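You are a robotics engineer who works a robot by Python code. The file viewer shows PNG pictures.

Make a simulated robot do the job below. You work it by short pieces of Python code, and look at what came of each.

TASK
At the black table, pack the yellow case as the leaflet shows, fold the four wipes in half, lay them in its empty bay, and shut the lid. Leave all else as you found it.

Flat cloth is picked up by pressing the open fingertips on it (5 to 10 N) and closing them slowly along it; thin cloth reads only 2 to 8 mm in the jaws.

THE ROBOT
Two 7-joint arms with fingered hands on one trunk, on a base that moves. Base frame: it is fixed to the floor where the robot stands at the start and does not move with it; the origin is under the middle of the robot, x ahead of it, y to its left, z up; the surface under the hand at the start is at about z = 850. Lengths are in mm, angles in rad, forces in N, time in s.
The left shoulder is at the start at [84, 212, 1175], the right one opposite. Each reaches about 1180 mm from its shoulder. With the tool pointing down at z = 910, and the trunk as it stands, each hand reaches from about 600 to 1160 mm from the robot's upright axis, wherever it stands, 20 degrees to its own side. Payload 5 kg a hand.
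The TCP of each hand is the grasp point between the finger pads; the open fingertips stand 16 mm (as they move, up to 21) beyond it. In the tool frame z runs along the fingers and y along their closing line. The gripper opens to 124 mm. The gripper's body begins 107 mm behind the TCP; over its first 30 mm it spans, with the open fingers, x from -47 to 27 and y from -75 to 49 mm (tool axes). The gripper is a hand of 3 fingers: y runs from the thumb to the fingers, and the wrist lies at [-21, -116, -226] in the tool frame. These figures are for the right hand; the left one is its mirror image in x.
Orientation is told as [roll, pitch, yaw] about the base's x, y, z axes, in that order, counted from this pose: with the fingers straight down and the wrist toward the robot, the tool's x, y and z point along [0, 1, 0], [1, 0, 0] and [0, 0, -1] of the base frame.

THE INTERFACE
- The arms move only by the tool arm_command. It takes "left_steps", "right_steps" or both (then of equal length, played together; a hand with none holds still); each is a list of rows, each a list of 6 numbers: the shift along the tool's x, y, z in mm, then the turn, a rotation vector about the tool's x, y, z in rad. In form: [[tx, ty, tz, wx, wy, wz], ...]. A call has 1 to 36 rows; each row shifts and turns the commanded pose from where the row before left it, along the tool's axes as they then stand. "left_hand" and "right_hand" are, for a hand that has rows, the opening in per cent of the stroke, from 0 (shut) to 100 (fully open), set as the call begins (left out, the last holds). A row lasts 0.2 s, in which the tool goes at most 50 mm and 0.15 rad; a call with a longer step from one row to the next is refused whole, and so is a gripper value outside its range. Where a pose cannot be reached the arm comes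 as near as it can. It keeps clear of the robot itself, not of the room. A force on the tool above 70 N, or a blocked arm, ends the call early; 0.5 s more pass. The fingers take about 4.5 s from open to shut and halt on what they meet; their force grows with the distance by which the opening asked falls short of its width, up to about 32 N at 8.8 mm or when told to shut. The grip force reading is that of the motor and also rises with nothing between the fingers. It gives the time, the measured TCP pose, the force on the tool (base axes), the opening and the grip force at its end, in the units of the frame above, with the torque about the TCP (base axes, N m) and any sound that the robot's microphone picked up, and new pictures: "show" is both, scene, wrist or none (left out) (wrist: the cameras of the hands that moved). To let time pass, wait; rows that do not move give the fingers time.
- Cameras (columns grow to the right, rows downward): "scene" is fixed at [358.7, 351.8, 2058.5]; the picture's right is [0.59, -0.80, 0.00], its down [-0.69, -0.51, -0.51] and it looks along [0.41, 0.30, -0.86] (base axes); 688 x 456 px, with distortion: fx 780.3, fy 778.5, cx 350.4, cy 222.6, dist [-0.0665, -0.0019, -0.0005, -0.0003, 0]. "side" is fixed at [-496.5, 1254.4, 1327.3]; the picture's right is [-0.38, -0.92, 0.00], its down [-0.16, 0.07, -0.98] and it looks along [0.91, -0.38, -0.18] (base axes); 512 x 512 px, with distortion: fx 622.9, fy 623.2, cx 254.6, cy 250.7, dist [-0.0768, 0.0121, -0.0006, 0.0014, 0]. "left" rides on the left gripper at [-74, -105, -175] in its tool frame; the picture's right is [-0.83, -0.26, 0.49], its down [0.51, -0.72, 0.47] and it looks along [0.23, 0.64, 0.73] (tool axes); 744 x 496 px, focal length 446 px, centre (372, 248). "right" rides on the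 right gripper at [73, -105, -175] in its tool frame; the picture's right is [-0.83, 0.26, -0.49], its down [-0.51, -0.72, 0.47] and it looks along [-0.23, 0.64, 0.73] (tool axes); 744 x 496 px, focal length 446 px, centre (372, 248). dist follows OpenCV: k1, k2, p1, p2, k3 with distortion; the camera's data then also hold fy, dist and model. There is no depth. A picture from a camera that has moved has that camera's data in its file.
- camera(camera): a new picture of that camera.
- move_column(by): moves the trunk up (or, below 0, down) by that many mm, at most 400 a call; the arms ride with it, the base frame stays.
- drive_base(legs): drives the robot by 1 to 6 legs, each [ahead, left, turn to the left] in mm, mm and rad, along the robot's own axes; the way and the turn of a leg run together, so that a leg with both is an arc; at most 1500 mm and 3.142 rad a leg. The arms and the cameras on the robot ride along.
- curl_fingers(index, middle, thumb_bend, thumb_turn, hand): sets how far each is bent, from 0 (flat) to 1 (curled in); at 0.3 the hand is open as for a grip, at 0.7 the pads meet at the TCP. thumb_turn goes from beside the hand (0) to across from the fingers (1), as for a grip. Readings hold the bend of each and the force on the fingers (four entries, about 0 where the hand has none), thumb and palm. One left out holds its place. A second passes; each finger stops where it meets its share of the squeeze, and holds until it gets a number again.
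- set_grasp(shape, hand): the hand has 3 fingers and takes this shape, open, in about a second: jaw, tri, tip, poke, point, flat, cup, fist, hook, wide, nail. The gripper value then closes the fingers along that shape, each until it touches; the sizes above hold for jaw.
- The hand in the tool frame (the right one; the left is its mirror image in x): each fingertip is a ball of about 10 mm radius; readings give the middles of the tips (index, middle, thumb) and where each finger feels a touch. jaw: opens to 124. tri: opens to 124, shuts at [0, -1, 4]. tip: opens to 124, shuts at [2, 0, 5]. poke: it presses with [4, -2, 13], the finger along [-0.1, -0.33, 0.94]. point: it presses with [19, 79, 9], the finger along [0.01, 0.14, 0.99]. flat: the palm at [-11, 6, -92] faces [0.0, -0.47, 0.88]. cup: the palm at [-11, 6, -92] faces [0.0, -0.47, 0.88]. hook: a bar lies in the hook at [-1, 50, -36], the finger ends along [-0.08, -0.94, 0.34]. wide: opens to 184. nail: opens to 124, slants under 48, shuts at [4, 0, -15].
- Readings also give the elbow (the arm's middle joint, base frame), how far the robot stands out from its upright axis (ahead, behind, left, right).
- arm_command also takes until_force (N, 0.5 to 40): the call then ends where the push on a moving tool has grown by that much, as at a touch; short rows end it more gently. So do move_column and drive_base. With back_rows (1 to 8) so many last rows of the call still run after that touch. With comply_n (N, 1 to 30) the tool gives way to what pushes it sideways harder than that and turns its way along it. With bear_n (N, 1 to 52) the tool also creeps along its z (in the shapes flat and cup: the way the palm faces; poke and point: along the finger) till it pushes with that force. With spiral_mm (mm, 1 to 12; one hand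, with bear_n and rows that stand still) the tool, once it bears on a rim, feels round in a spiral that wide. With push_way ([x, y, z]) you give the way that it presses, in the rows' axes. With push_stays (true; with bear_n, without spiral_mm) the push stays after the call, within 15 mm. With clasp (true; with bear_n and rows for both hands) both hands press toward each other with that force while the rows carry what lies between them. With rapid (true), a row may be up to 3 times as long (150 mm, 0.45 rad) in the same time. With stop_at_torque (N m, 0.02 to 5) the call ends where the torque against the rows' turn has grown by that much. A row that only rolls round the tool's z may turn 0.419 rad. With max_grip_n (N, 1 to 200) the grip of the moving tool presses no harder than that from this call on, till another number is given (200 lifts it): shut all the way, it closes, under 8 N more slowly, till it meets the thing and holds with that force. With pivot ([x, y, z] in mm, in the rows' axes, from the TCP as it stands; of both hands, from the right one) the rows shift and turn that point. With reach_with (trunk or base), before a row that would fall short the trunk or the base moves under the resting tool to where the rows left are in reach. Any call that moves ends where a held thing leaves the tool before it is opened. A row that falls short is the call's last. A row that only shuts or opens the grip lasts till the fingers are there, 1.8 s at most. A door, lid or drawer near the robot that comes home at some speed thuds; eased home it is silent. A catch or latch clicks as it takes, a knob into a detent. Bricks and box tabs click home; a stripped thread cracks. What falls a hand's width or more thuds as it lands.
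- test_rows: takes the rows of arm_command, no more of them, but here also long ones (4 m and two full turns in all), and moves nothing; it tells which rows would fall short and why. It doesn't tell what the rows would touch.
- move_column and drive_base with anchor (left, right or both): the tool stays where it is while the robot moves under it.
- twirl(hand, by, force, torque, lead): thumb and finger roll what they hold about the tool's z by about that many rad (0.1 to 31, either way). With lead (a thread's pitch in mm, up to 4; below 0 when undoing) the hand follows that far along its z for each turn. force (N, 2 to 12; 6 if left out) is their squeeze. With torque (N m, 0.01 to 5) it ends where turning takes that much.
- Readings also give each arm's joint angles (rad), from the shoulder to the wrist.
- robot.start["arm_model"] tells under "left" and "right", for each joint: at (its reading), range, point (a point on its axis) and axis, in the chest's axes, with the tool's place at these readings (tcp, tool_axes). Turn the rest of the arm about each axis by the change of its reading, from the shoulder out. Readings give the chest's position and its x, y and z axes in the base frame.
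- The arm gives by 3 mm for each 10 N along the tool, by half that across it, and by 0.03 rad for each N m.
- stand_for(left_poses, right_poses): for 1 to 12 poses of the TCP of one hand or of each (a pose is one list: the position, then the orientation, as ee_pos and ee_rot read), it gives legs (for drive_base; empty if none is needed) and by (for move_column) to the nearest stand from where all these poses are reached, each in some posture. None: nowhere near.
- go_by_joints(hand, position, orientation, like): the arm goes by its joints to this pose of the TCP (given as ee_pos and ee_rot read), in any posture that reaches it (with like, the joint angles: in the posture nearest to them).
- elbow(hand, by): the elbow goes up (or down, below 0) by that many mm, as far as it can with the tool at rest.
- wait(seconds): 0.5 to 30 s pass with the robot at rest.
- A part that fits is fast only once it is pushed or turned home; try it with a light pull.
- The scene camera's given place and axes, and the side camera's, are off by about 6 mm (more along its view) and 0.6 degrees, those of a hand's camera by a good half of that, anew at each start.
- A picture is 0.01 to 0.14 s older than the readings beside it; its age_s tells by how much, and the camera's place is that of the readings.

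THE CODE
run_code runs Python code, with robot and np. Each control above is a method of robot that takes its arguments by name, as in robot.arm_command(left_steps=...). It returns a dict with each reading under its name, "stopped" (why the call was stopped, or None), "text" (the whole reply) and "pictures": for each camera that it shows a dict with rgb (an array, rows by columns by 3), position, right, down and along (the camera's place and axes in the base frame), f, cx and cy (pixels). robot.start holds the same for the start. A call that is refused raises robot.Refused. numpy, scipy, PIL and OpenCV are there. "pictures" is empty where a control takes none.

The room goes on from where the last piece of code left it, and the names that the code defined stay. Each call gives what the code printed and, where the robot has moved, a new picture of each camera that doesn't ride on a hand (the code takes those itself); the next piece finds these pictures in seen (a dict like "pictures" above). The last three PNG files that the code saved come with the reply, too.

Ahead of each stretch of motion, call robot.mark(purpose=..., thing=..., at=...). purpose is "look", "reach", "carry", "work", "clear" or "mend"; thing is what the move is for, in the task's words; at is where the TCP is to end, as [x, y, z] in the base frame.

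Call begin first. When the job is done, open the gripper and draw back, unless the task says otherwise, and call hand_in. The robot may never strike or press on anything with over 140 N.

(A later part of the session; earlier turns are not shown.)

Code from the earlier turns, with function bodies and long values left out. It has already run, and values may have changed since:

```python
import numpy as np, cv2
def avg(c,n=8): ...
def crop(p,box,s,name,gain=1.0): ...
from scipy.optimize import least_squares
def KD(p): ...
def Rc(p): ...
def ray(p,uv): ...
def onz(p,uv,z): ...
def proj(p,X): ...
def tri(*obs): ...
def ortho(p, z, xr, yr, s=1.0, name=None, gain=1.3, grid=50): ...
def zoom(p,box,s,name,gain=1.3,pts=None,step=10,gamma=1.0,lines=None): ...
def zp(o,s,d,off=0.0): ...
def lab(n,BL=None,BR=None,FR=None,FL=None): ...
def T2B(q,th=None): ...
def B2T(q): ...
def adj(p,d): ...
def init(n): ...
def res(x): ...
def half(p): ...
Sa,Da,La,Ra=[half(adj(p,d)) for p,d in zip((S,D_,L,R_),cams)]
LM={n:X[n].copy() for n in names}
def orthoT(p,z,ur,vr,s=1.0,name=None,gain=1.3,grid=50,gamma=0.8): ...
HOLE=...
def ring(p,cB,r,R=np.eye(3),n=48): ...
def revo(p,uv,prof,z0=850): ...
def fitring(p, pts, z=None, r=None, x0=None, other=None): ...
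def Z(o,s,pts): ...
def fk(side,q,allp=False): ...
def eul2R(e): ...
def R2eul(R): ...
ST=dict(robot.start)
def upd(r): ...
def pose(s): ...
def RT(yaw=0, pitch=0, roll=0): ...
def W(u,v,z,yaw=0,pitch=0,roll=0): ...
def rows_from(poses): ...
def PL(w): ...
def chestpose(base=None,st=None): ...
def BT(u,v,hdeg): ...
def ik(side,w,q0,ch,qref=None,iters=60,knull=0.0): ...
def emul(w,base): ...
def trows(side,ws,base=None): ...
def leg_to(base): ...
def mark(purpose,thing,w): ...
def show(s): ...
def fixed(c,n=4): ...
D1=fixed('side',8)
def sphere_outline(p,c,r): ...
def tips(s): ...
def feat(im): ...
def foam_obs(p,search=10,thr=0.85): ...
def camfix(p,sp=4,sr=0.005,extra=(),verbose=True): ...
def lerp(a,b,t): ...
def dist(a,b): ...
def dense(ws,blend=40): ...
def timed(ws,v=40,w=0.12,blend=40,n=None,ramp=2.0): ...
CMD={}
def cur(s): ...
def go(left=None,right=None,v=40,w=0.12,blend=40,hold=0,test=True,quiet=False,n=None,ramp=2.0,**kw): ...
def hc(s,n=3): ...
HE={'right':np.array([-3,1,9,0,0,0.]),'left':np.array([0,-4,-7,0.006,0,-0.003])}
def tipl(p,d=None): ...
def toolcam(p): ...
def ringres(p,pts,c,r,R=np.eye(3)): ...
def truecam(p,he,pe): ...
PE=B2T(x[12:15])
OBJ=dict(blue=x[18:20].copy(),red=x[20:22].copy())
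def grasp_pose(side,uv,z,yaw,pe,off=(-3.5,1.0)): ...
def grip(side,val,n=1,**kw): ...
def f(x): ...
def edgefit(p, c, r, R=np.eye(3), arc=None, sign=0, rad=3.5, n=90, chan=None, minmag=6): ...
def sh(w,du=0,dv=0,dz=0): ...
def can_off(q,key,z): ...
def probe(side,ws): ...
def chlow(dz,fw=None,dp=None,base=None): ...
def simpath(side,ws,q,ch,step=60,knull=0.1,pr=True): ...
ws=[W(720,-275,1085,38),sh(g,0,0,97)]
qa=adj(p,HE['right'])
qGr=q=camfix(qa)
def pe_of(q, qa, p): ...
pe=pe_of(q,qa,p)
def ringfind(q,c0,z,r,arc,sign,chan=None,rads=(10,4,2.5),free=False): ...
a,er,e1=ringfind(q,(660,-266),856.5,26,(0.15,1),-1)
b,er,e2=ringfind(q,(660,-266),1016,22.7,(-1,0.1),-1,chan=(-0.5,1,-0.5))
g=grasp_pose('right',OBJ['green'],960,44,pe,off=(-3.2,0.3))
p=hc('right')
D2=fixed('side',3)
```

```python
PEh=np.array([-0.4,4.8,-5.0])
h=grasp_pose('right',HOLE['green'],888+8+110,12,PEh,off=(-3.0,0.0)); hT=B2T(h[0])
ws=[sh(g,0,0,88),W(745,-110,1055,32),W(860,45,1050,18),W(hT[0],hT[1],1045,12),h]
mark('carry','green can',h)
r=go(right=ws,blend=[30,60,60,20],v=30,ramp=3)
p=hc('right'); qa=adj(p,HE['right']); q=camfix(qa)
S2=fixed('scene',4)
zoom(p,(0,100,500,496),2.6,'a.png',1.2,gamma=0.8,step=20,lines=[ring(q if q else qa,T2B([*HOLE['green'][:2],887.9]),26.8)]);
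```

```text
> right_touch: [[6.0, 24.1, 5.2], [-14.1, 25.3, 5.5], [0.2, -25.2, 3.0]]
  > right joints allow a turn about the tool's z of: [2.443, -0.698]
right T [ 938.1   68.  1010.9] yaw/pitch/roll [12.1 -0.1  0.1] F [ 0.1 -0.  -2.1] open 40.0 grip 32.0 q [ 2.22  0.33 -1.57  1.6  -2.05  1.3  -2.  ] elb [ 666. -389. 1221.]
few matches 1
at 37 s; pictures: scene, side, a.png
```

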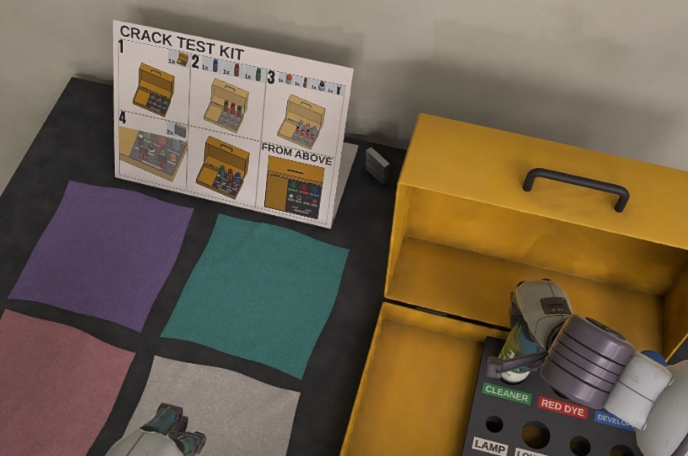

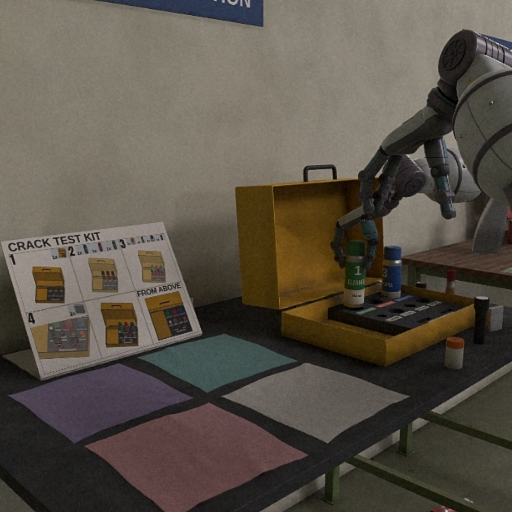

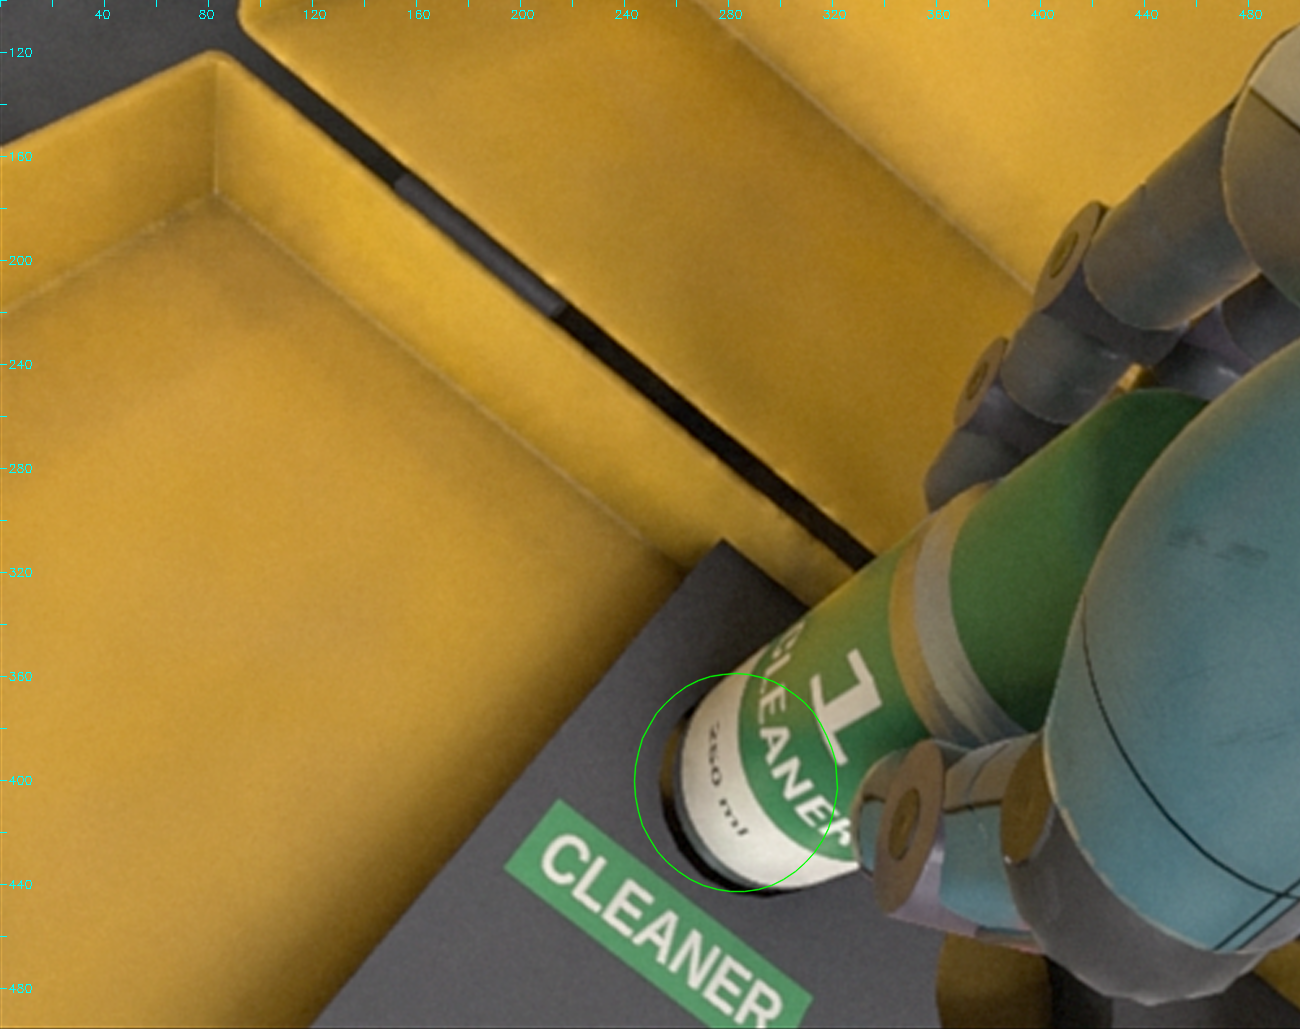

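```python
q0=truecam(p,HE['right'],np.r_[T2B(PEh),0,0,0])
ex=[(n,LM[n],np.array(Z((0,100),2.6,[uv])[0]),1) for n,uv in dict(foam_BL=(722,539),cle_BL=(559,798),cle_FL=(504,867),cle_BR=(813,998)).items()]
q=camfix(q0,sp=2.5,sr=0.003,extra=ex); pe=pe_of(q,qa,p); print(pe)
zc=ST['right_ee_pos'][2]+pe[2]-110+6.5
a,er,e1=ringfind(q,HOLE['green'],zc,26,(0.15,1),-1,rads=(5,3)); print('can',a,er,zc)
b,er,e2=ringfind(q,HOLE['green'],887.9,26.8,(0.4,1),1,rads=(3,2)); print('hole',b,er)
zoom(q,(235,350,345,460),8,'a.png',1.3,gamma=0.7,pts=e1+e2)
D2=fixed('side',4)
zoom(D2,(325,225,385,320),10,'b.png',1.3,gamma=0.7,lines=revo(D2,a[:2],[(6.5,26),(120,26),(166,22.7)],zc-6.5));
```

```text
camfix ['cle', 'foam_BL', 'cle_BL', 'cle_FL', 'cle_BR'] rms px 0.55 d cam [-0.2 -0.4 -0.8] [-0.09 -0.03 -0.03] shift T [-0.4  0.5  0.7]
[-1.09  5.1  -4.47]
can [938.1   69.28  26.  ] 0.11332106410736742 902.9335672293751
hole [938.62  69.52  26.8 ] 0.06624637085904439
at 37 s; pictures: a.png, b.png
```

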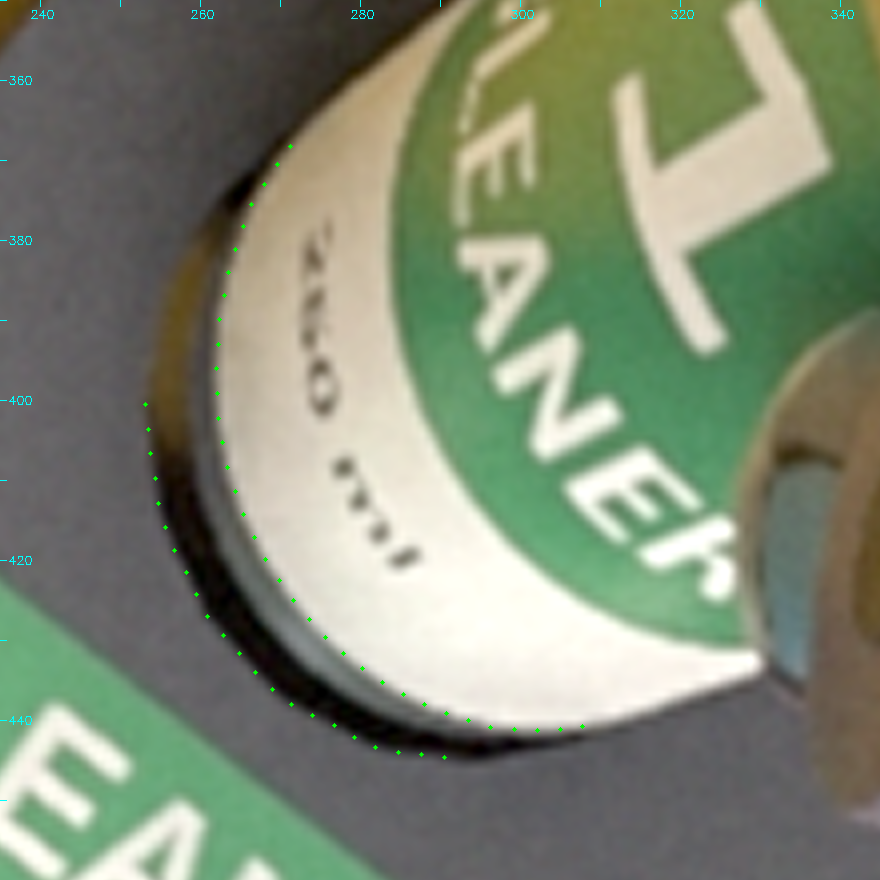

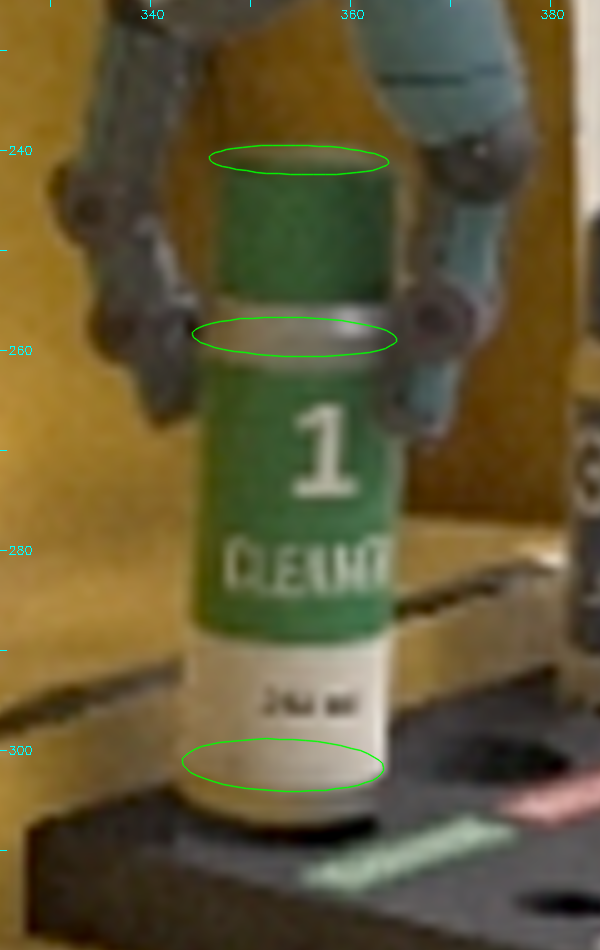

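```python
c0=cur('right')
mark('carry','green can',sh(c0,0.6,0.3,-38))
r=go(right=[sh(c0,0.6,0.3,-4),sh(c0,0.6,0.3,-43)],v=5,blend=2,until_force=8,ramp=1)
depth=c0[0][2]-ST['right_ee_pos'][2]; print('went down',depth)
if depth>33:
    c0=cur('right')
    mark('clear','green can',sh(c0,0,0,90))
    r=grip('right',58,1)
    A=W(1000,-520,1080,-10)
    mark('mend','red can',A)
    r=go(right=[sh(c0,0,0,100),W(895,-60,1090,5),W(900,-330,1095,-5),A],blend=[25,70,90],right_hand=66)
    p=hc('right'); zoom(p,(0,0,744,496),1.8,'a.png',1.2,gamma=0.8,step=20)
```

```text
STOPPED: stopped in row 10 (right hand): the force on the tool changed by as much as was asked; the commanded pose now lies on the row's line, as far along as the tool got
  > right_touch: [[6.6, 24.3, 5.4], [-13.7, 25.1, 4.8], [-0.8, -25.0, 2.9]]
  > right joints allow a turn about the tool's z of: [2.443, -0.698]
  > stopped in row 10 (right hand): the force on the tool changed by as much as was asked; the commanded pose now lies on the row's line, as far along as the tool got
right T [938.5  68.5 974.3] yaw/pitch/roll [12.2 -0.1  0.1] F [0.3 0.4 0.3] open 40.0 grip 32.1 q [ 2.18  0.33 -1.6   1.6  -2.1   1.27 -1.98] elb [ 668. -389. 1202.]
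went down 36.700000000000045
right T [938.5  68.4 974. ] yaw/pitch/roll [12.2 -0.1  0.1] F [-0.2  0.3  0.2] open 71.4 grip 0.2 q [ 2.18  0.33 -1.6   1.6  -2.1   1.26 -1.98] elb [ 668. -389. 1202.]
  tips [[9.4, 46.4, 5.1], [-15.0, 46.6, 5.7], [0.0, -47.5, 4.2]] ff [0.1, 0.0, 0.0, 0.1, 0.0, 0.0] {'left_mean force': [-0.03, -0.02, 0.19], 'right_mean force': [-0.01, 0.41, 0.51], "right joints allow a turn about the tool's z of": [2.443, -0.698]}
  > right joints allow a turn about the tool's z of: [2.269, -0.349]
right T [ 998.  -520.7 1080.7] yaw/pitch/roll [-10.1  -0.    0.1] F [-0.1  0.4  0.2] open 80.7 grip 0.0 q [ 2.26  1.05 -1.5   1.46 -1.89  1.23 -2.52] elb [ 471. -666. 1217.]
at 45 s; pictures: scene, side, a.png
```

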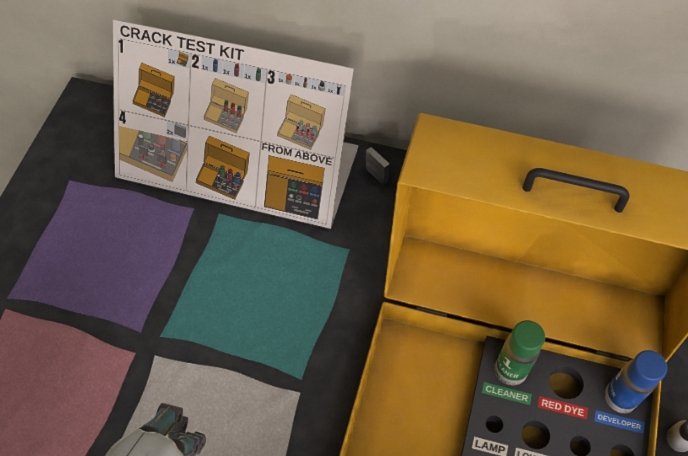

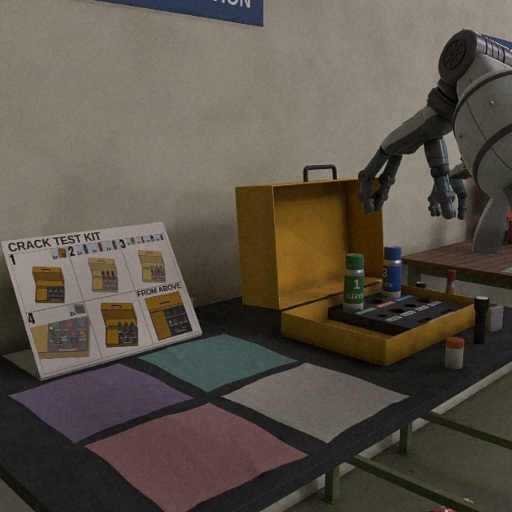

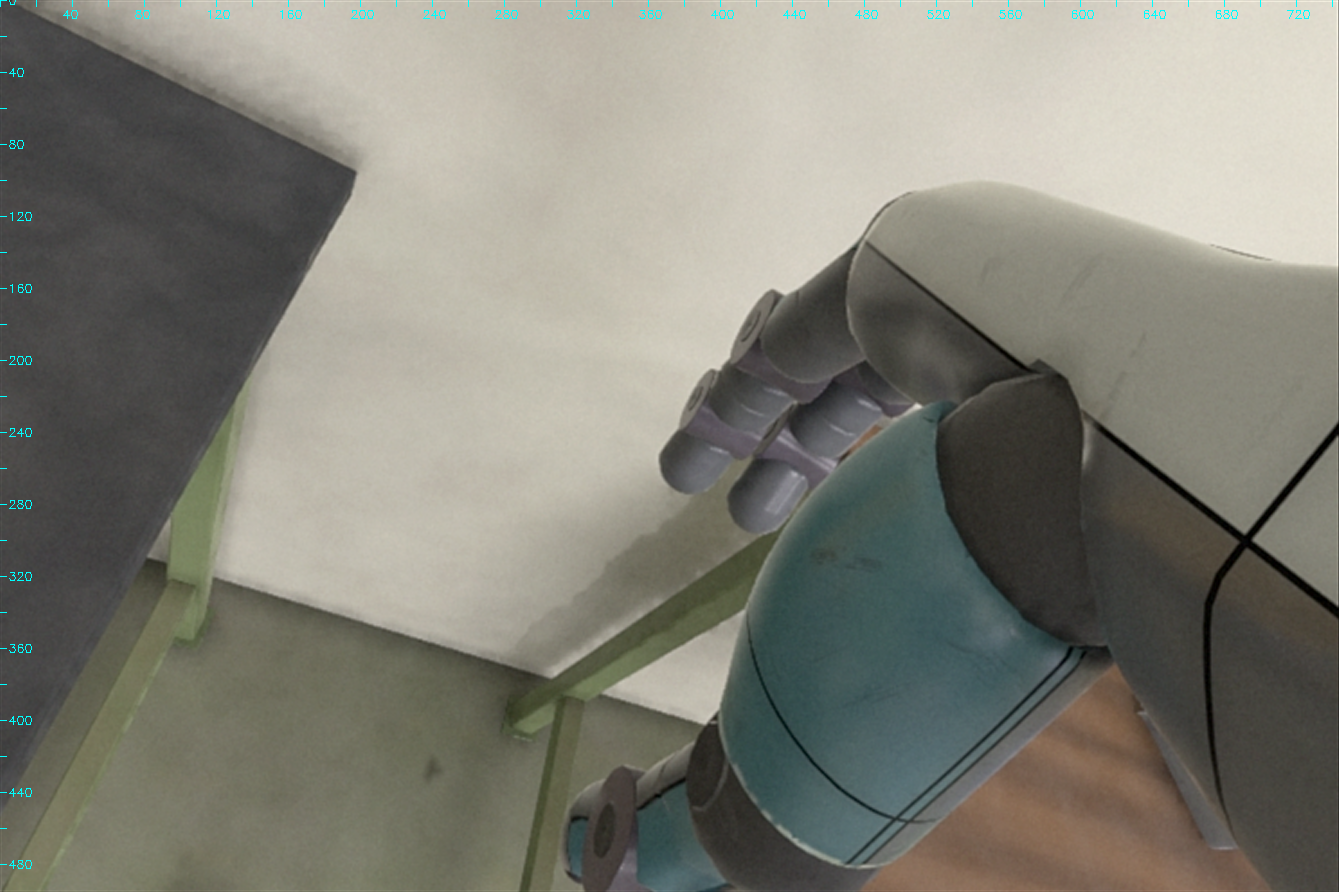

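```python
ql=np.array(ST['left_joint angles'])
for dz in (-80,-160,-240,-320):
    ql,_=simpath('left',[pose('left'),pose('left')],ql,chlow(dz),knull=0.2)
ql=np.array(ST['left_joint angles'])
for dz,hz in ((-100,-100),(-220,-220),(-320,-220)):
    w=sh(pose('left'),0,0,hz); ql,_=simpath('left',[w,w],ql,chlow(dz),knull=0.2)
```

```text
[ 563.  431. 1208.] [-0.02  1.52  1.56  2.13  1.72 -1.84  0.53] err 0 0.0 elb [ 213.  633. 1106.] wr [ 448.  450. 1434.]
[ 563.  431. 1208.] [ 0.21  1.65  1.49  1.99  1.78 -1.94  0.54] err 0 0.0 elb [ 249.  628. 1080.] wr [ 448.  450. 1434.]
[ 563.  431. 1208.] [ 0.49  1.79  1.3   1.82  1.84 -1.98  0.5 ] err 0 0.0 elb [ 261.  613. 1067.] wr [ 448.  450. 1434.]
[ 563.  431. 1208.] [ 0.77  1.96  1.04  1.63  1.94 -1.95  0.42] err 0 0.0 elb [ 242.  584. 1065.] wr [ 448.  450. 1434.]
[ 563.  431. 1108.] [-0.12  1.39  1.55  2.26  1.66 -1.74  0.51] err 0 0.0 elb [ 174.  630. 1036.] wr [ 448.  450. 1334.]
[563. 431. 988.] [-0.08  1.37  1.6   2.28  1.68 -1.76  0.51] err 0 0.0 elb [180. 628. 909.] wr [ 448.  450. 1214.]
[563. 431. 988.] [ 0.1   1.53  1.65  2.13  1.77 -1.92  0.54] err 0 0.0 elb [242. 633. 867.] wr [ 448.  450. 1214.]
at 45 s; pictures: none, as the robot has not moved
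```

```python
mark('mend','red can',W(1000,-520,760))
r=upd(robot.move_column(by=-320,anchor='left')); CMD.clear()
print(r['stopped']); show('left'); show('right'); cp,C=chestpose(); print(B2T(cp),np.degrees(np.arcsin(-C[2,0])),ST['trunk travel left (down, up)'],ST['stands out'])
p=hc('right'); zoom(p,(0,0,744,496),1.8,'a.png',1.2,gamma=0.8,step=20);
```

```text
None
left T [ 563.1  430.5 1208.5] yaw/pitch/roll [ 0.6 -0.3  0.1] F [ 0.1 -0.   0.1] open 123.6 grip 0.0 q [ 0.02  1.63  1.75  2.02  1.78 -1.96  0.55] elb [ 260.  629. 1076.]
right T [ 997.4 -520.3  922.8] yaw/pitch/roll [-10.2  -0.    0. ] F [-0.1  0.3  0.4] open 80.7 grip 0.0 q [ 2.37  1.11 -1.46  1.56 -1.91  1.26 -2.48] elb [ 478. -682. 1054.]
[ 216.57  -58.12 1035.4 ] 39.30882084656598 [-211.0, 352.0] [960.0, 300.0, 770.0, 700.0]
at 49 s; pictures: scene, side, a.png
```

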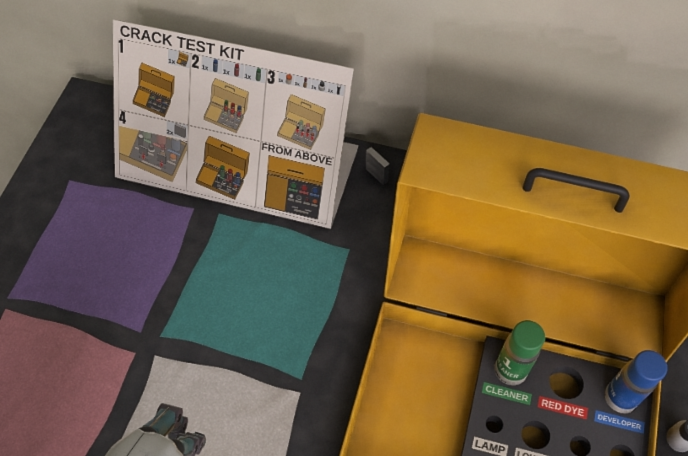

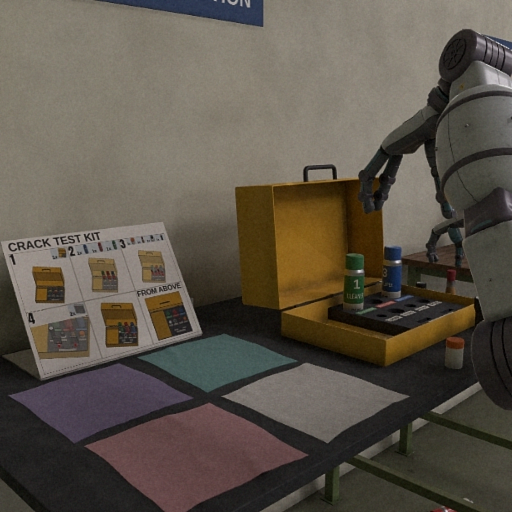

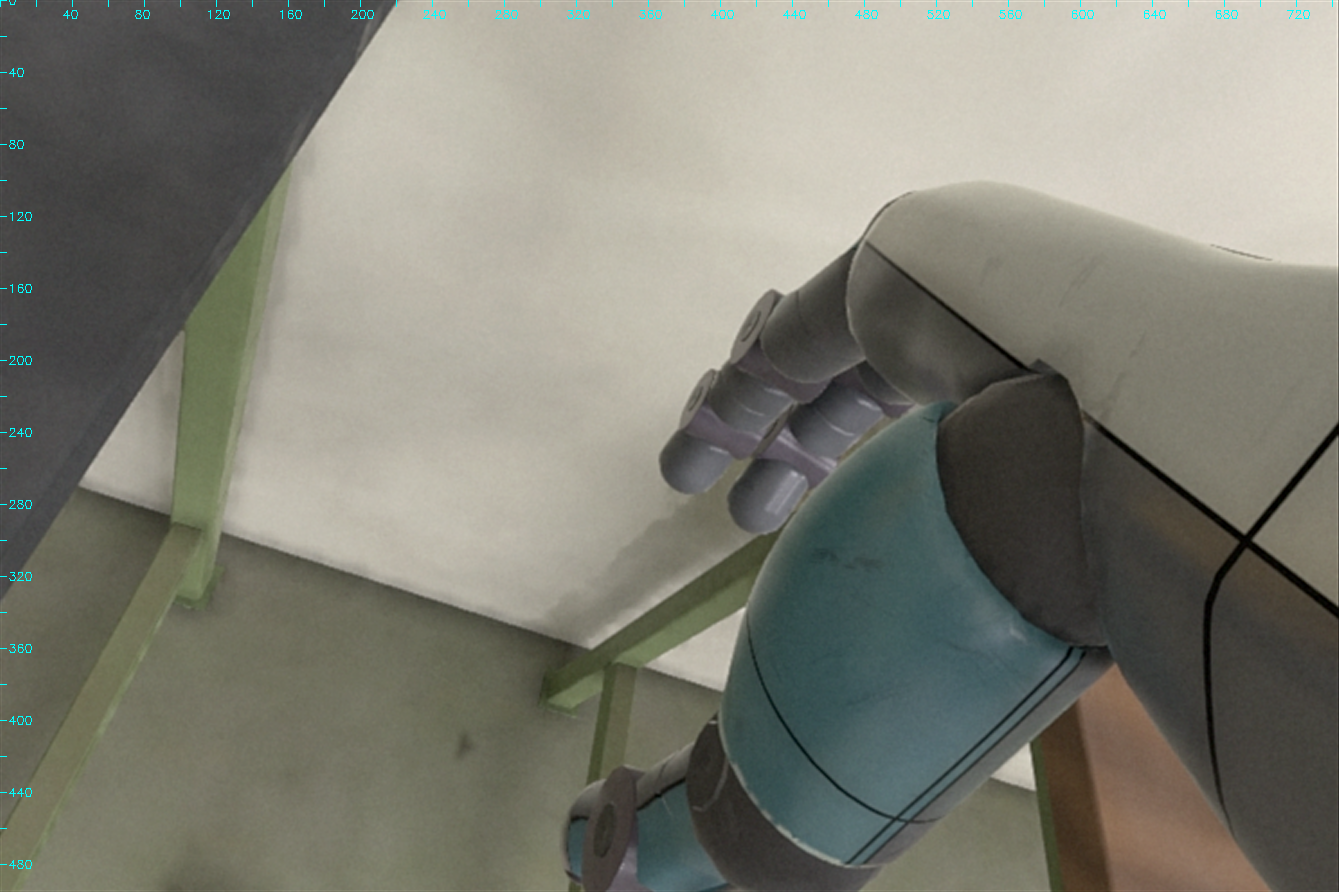

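```python
BOX=dict(black=((536,-360,810),(1336,1036,850)),blackapron=((565,-330,740),(1310,1000,810)),other=((480,-2000,810),(1336,-760,850)),otherapron=((540,-2000,740),(1310,-785,810)),
 leg1=((565,-330,0),(615,-280,810)),rail1=((565,-330,170),(1300,-285,230)),leg2=((540,-830,0),(615,-780,810)),rail2=((565,-830,170),(1300,-785,230)))
def bdist(P_,b): return np.linalg.norm(np.maximum(0,np.maximum(np.array(b[0])-P_,P_-np.array(b[1]))),axis=-1)
def armclear(pts,boxes=BOX):
    t=np.linspace(0,1,12)[:,None]; segs=[('upper',pts[1]+(pts[3]-pts[1])*t,75),('elbow',pts[3][None],90),('fore',pts[3]+(pts[5]-pts[3])*t,65),('wrist',pts[5][None],62)]
    return min((round(float(bdist(s,b).min()-r)),n,k) for n,s,r in segs for k,b in boxes.items())
q=np.array(ST['right_joint angles'])
ws=[pose('right'),W(1050,-515,750,-8),W(1040,-515,560,-8),W(990,-520,400,-10),W(905,-525,270,-18)]
q2,o=simpath('right',ws,q,chestpose()); print([armclear(x[3]) for x in o])
print(trows('right',ws[1:]))
for dz in (-70,-140):
    q2,o=simpath('right',[sh(ws[-1],0,0,dz)]*2,q2,chlow(dz,fw=-dz*0.2,dp=-dz*0.05)); print(armclear(o[-1][3]))
q2,o=simpath('right',[sh(ws[-1],0,0,dz),W(916,-510,28,-22)],q2,chlow(dz,fw=-dz*0.2,dp=-dz*0.05)); print(armclear(o[-1][3]))
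```

```text
[1050. -515.  750.] [ 2.15  1.03 -1.51  1.42 -2.    0.99 -2.48] err 0 0.0 elb [ 512. -659.  995.] wr [ 932. -520.  976.]
[1040. -515.  560.] [ 1.95  0.97 -1.62  1.32 -2.14  0.72 -2.35] err 0 0.0 elb [ 522. -642.  932.] wr [ 922. -520.  786.]
[ 990. -520.  400.] [ 1.75  0.92 -1.65  1.23 -2.38  0.54 -2.09] err 0 0.0 elb [ 514. -625.  864.] wr [ 872. -521.  626.]
[ 905. -525.  270.] [ 1.45  0.88 -1.49  1.19 -2.77  0.55 -1.72] err 0 0.0 elb [ 469. -613.  785.] wr [ 788. -510.  496.]
[(111, 'elbow', 'other'), (97, 'elbow', 'other'), (86, 'elbow', 'other'), (72, 'elbow', 'other'), (60, 'elbow', 'other'), (54, 'elbow', 'other'), (43, 'elbow', 'other'), (45, 'elbow', 'other'), (47, 'elbow', 'other'), (59, 'elbow', 'other')]
every row is in reach
[ 905. -525.  200.] [ 1.46  0.9  -1.43  1.23 -2.8   0.57 -1.73] err 0 0.0 elb [ 467. -621.  710.] wr [ 788. -510.  426.]
(82, 'elbow', 'other')
[ 905. -525.  130.] [ 1.47  0.92 -1.37  1.27 -2.82  0.59 -1.74] err 0 0.0 elb [ 465. -627.  635.] wr [ 788. -510.  356.]
(80, 'elbow', 'leg2')
[ 916. -510.   28.] [ 1.43  0.7  -1.37  0.92 -2.86  0.48 -1.64] err 6 0.06 elb [ 495. -548.  568.] wr [ 801. -486.  254.]
(93, 'fore', 'rail1')
at 49 s; pictures: scene, side
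```

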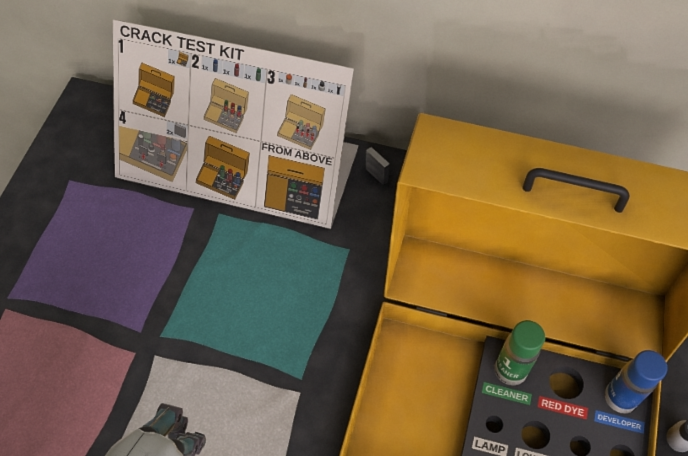

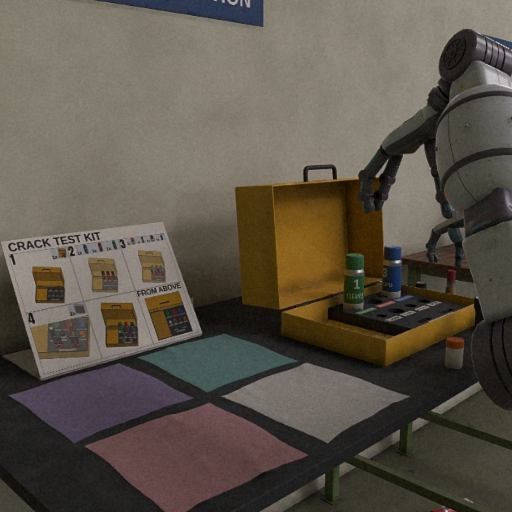

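```python
ws=[W(1050,-515,750,-8),W(1040,-515,560,-8),W(990,-520,400,-10),W(900,-520,280,-16)]
mark('mend','red can',W(916,-510,30))
r=go(right=ws,blend=70,v=36,right_hand=80)
p=hc('right'); zoom(p,(0,0,744,496),1.8,'a.png',1.3,gamma=0.8,step=20);
```

```text
> right joints allow a turn about the tool's z of: [2.094, -1.571]
right T [ 901.7 -521.2  278.8] yaw/pitch/roll [-15.8   0.1   0.2] F [-0.1  0.3  0.2] open 99.2 grip 0.0 q [ 1.47  0.9  -1.52  1.23 -2.77  0.53 -1.73] elb [ 468. -622.  794.]
at 53 s; pictures: scene, side, a.png
```

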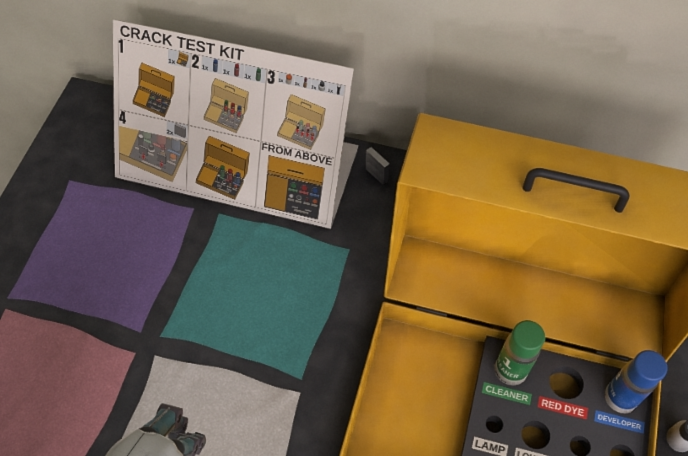

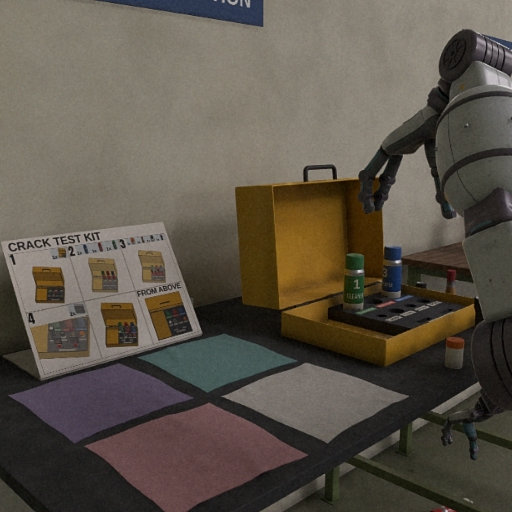

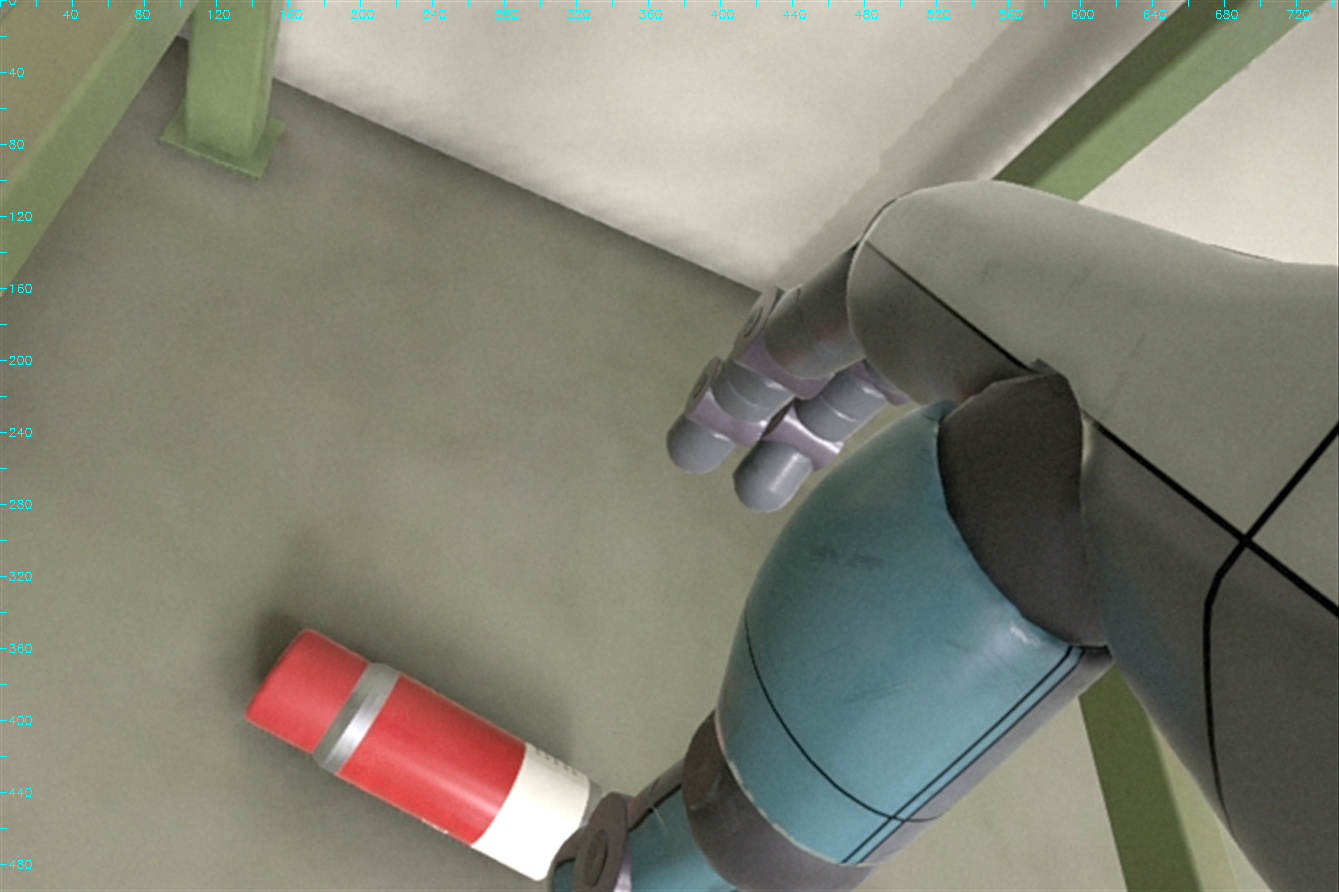

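```python
pF1=p; qF=truecam(p,HE['right'],np.r_[T2B([1,5,-5]),0,0,0])
sil=np.array([B2T(onz(qF,(a/1.8,b/1.8),26)) for a,b in [(307,628),(245,713),(588,776),(538,881),(400,672),(335,773)]])
print(sil)
top=(sil[0]+sil[1])/2; bot=(sil[2]+sil[3])/2; ax=(top-bot)/np.linalg.norm(top-bot); print(top,bot,np.linalg.norm(top-bot),np.degrees(np.arctan2(-ax[0],ax[1])))
print('leg foot',B2T(onz(qF,(261/1.8,178/1.8),3)),B2T(onz(qF,(162/1.8,139/1.8),3)))
mark('mend','red can',W(900,-520,140))
r=upd(robot.move_column(by=-145)); CMD.clear()
print(r['stopped']); show('left'); show('right'); cp,C=chestpose(); print(B2T(cp),np.degrees(np.arcsin(-C[2,0])),ST['trunk travel left (down, up)'],ST['stands out'])
p=hc('right'); zoom(p,(0,0,744,496),1.8,'a.png',1.3,gamma=0.8,step=20);
```

```text
[[ 964.37 -445.88   26.  ]
 [ 921.05 -430.6    26.  ]
 [ 914.78 -600.97   26.  ]
 [ 864.08 -578.96   26.  ]
 [ 951.28 -493.95   26.  ]
 [ 900.84 -474.87   26.  ]]
[ 942.71 -438.24   26.  ] [ 889.43 -589.97   26.  ] 160.80922579533186 -19.348575411786236
leg foot [1263.18 -341.37    3.  ] [1263.37 -282.43    3.  ]
None
left T [ 562.8  430.5 1063. ] yaw/pitch/roll [ 0.4 -0.4  0. ] F [ 0.4  0.2 -0.3] open 123.6 grip 0.1 q [ 1.04  1.62  0.94  2.03  1.87 -2.01  0.56] elb [281. 630. 920.]
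right T [ 902.7 -520.8  134.5] yaw/pitch/roll [-15.8   0.1   0.2] F [0.1 0.3 0. ] open 99.2 grip 0.0 q [ 1.32  0.96 -1.14  1.39 -2.82  0.64 -1.89] elb [ 442. -641.  608.]
[264.24 -57.98 877.5 ] 46.777520899197306 [-66.0, 497.0] [870.0, 300.0, 770.0, 670.0]
at 55 s; pictures: scene, side, a.png
```

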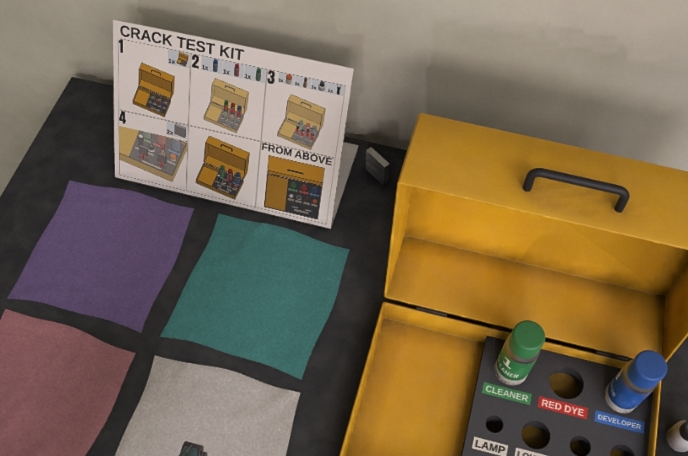

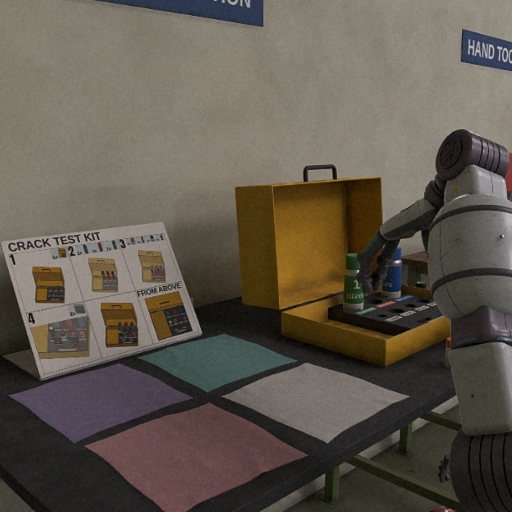

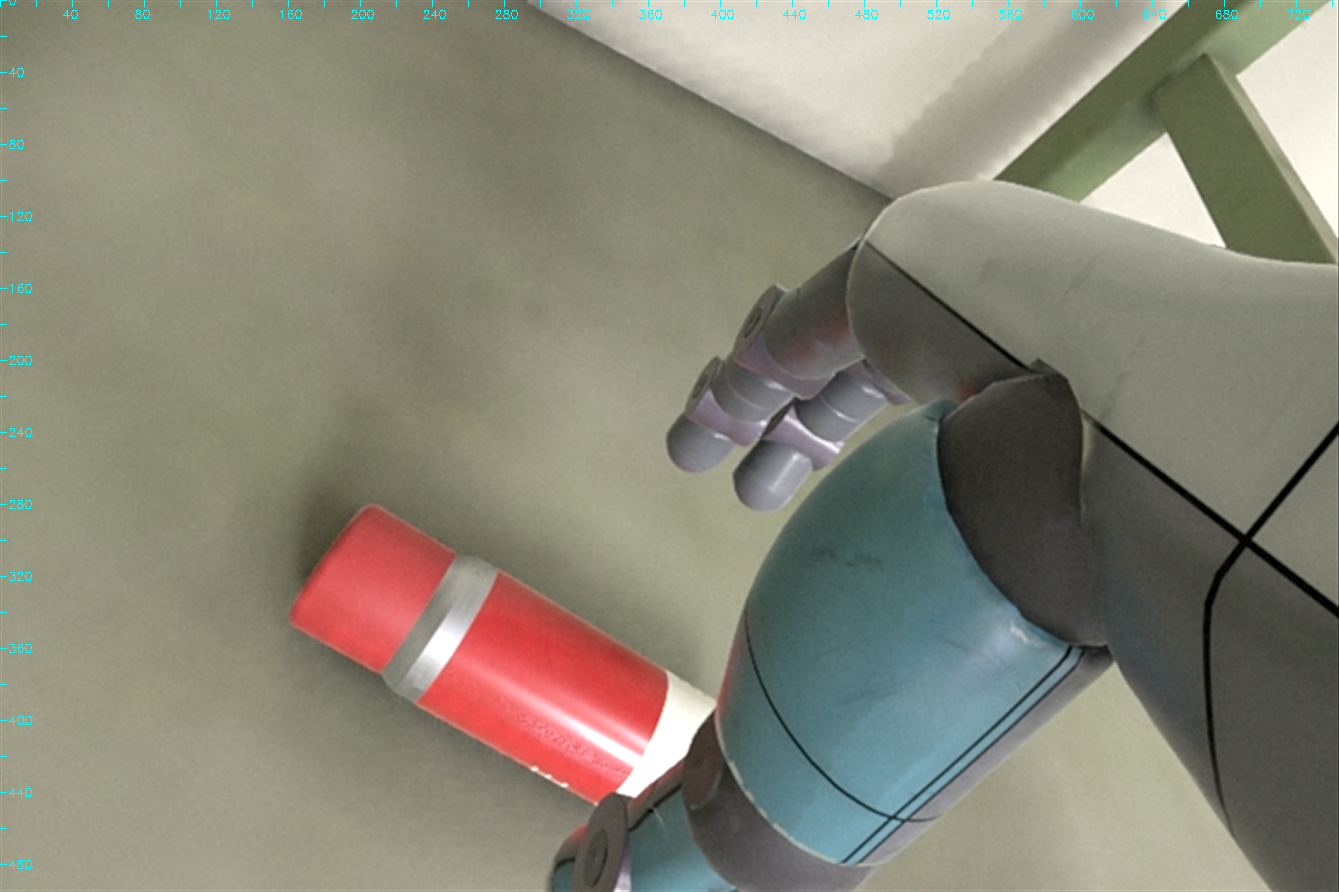

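```python
pF2=p
for dz in (0,-5,-10):
    pe=np.array([1,5,dz]); q1=truecam(pF1,HE['right'],np.r_[T2B(pe),0,0,0]); q2=truecam(pF2,HE['right'],np.r_[T2B(pe),0,0,0])
    s1=np.array([B2T(onz(q1,(a/1.8,b/1.8),26)) for a,b in [(400,672),(335,773),(526,742),(472,843)]])
    s2=np.array([B2T(onz(q2,(a/1.8,b/1.8),26)) for a,b in [(499,571),(417,706),(668,671),(590,798),(372,503),(288,617)]])
    print(dz,(s1[0]+s1[1])[:2]/2,(s2[0]+s2[1])[:2]/2,'w',np.linalg.norm(s1[0]-s1[1]).round(1),np.linalg.norm(s2[0]-s2[1]).round(1),'top',(s2[4]+s2[5])[:2]/2,'dir',[np.degrees(np.arctan2(-d[0],d[1])).round(1) for d in (s2[0]-s2[2],s2[1]-s2[3],s1[0]-s1[2],s1[1]-s1[3])])
pe=np.array([1,5,-5.]); q2=truecam(pF2,HE['right'],np.r_[T2B(pe),0,0,0])
s2=np.array([B2T(onz(q2,(a/1.8,b/1.8),26)) for a,b in [(499,571),(417,706),(372,503),(288,617)]])
yaw=-19.3; ax=np.array([-np.sin(np.radians(yaw)),np.cos(np.radians(yaw)),0])
top=(s2[2]+s2[3])/2; mid=(s2[0]+s2[1])/2; top=mid+ax*((top-mid)@ax)
gp=top-ax*(167-92); print(gp)
g=grasp_pose('right',gp[:2],28.5,yaw,pe,off=(-3.7,0)); print(B2T(g[0]))
print(trows('right',[sh(g,0,0,50),g,sh(g,0,0,110)]))
```

```text
0 [ 927.27 -485.17] [ 926.98 -486.99] w 54.6 57.6 top [ 944.75 -438.59] dir [np.float64(-18.6), np.float64(-18.2), np.float64(-18.9), np.float64(-18.6)]
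-5 [ 926.06 -484.41] [ 925.16 -485.79] w 53.9 56.6 top [ 942.61 -438.26] dir [np.float64(-18.6), np.float64(-18.2), np.float64(-18.9), np.float64(-18.6)]
-10 [ 924.84 -483.64] [ 923.34 -484.59] w 53.3 55.5 top [ 940.47 -437.93] dir [np.float64(-18.6), np.float64(-18.2), np.float64(-18.9), np.float64(-18.6)]
[ 917.11 -508.8    26.  ]
[ 917.33 -510.3    33.5 ]
right hand would fall short: row 1, 2, 3 (row 1: joint 5 at its end (1 is at the shoulder); short by 8.0 mm and 0.017 rad; another posture of the arm reaches the last pose; with reach_with the robot looks for a place from which the rows are in reach)
at 55 s; pictures: scene, side
```

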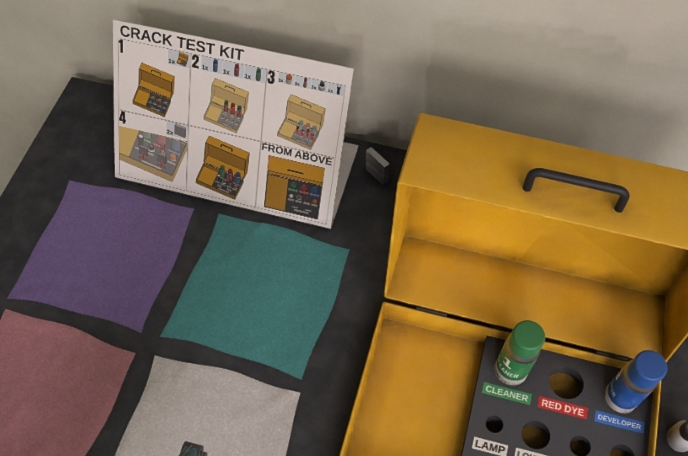

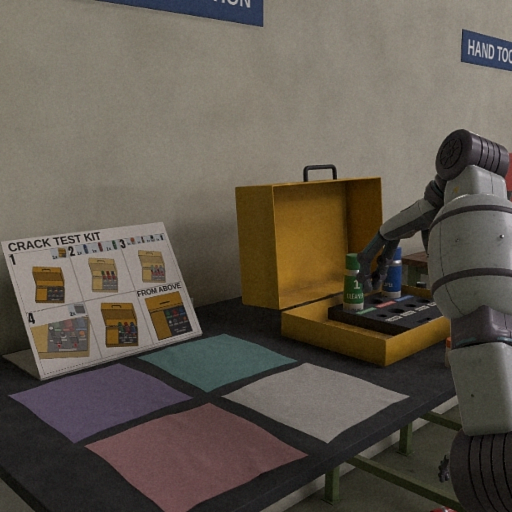

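```python
pe=np.array([1,5,-9.]); q2=truecam(pF2,HE['right'],np.r_[T2B(pe),0,0,0])
s2=np.array([B2T(onz(q2,(a/1.8,b/1.8),26)) for a,b in [(499,571),(417,706),(372,503),(288,617)]])
yaw=-18.6; ax=np.array([-np.sin(np.radians(yaw)),np.cos(np.radians(yaw)),0])
top=(s2[2]+s2[3])/2; mid=(s2[0]+s2[1])/2; top=mid+ax*((top-mid)@ax); gp=top-ax*(167-92); print(gp)
def gfloor(pitch,roll=0,yw=yaw):
    R=RT(yw,pitch,roll); return (T2B(gp-pe)-R@np.array([-3.7,0,2.0]),R)
for pitch,roll in [(-12,0),(-6,0),(6,0),(12,0),(0,4),(0,-4),(-8,4)]:
    g=gfloor(pitch,roll); print(pitch,roll,probe('right',[sh(g,0,0,55),g,sh(g,0,0,60),W(902,-520,135,-14)]))
```

```text
[ 915.69 -508.65   26.  ]
-12 0 every row is in reach
-6 0 every row is in reach
6 0 right hand would fall short: row 1, 2, 3 (row 1: joint 5 at its end (1 is at the shoulder); short by 37.0 mm and 0.087 rad; another posture of the arm
12 0 right hand would fall short: row 1, 2, 3, 4 (row 1: joint 5 at its end (1 is at the shoulder); short by 41.0 mm and 0.192 rad; another posture of the 
0 4 every row is in reach
0 -4 right hand would fall short: row 1, 2, 3 (row 1: joint 5 at its end (1 is at the shoulder); short by 18.0 mm and 0.035 rad; another posture of the arm
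-8 4 every row is in reach
at 55 s; pictures: scene, side
```

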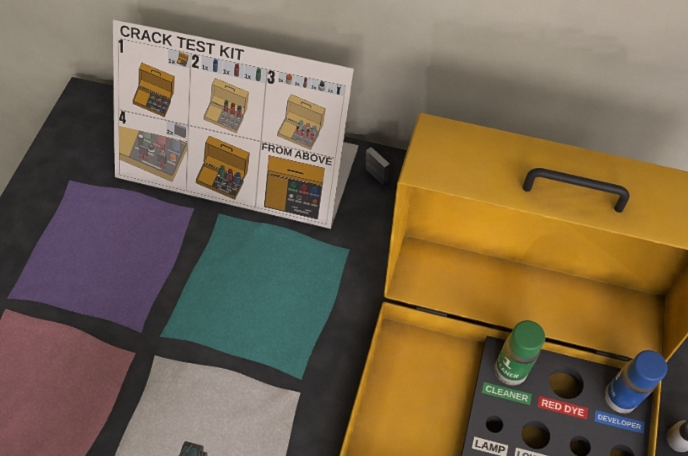

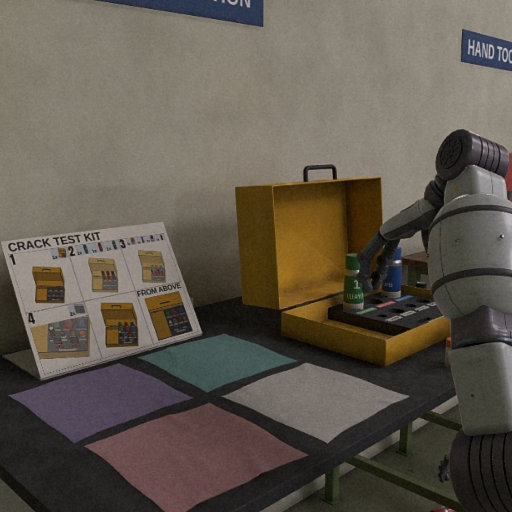

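```python
g=gfloor(-7); mark('mend','red can',g)
r=go(right=[sh(g,0,0,50),g],v=20,blend=20,right_hand=68)
p=hc('right'); zoom(p,(150,150,550,496),3,'a.png',1.2,gamma=0.8,step=20,lines=tipl(p))
if r and abs(ST['right_ft_force'][2])<4:
    r=grip('right',0,3)
    p=hc('right'); zoom(p,(150,150,550,496),3,'b.png',1.2,gamma=0.8,step=20,lines=tipl(p))
```

```text
> right joints allow a turn about the tool's z of: [1.571, -0.349]
right T [ 915.6 -510.7   36.4] yaw/pitch/roll [-18.6  -7.   -0.1] F [-0.1  0.   0.2] open 84.0 grip 0.1 q [ 1.39  0.76 -1.21  1.03 -2.62  0.55 -2.06] elb [ 493. -573.  558.]
right T [ 915.6 -510.6   36.5] yaw/pitch/roll [-18.6  -7.   -0.1] F [-0.3  0.6  0. ] open 42.2 grip 31.8 q [ 1.39  0.76 -1.21  1.03 -2.62  0.55 -2.06] elb [ 493. -572.  558.]
  tips [[7.0, 30.8, 5.7], [-15.4, 31.4, 4.8], [0.0, -35.2, 3.0]] ff [17.5, 10.0, 0.0, 0.0, 29.4, 0.0] {'left_mean force': [0.19, -0.05, 0.22], 'right_mean force': [-0.16, -0.01, 0.09], 'right_touch': [[8.3, 24.1, 6.2], [-16.1, 24.0, 5.9], [-0.6, -27.0, 3.7]], "right joints allow a turn about the tool's z of": [1.571, -0.349]}
at 60 s; pictures: scene, side, a.png, b.png
```

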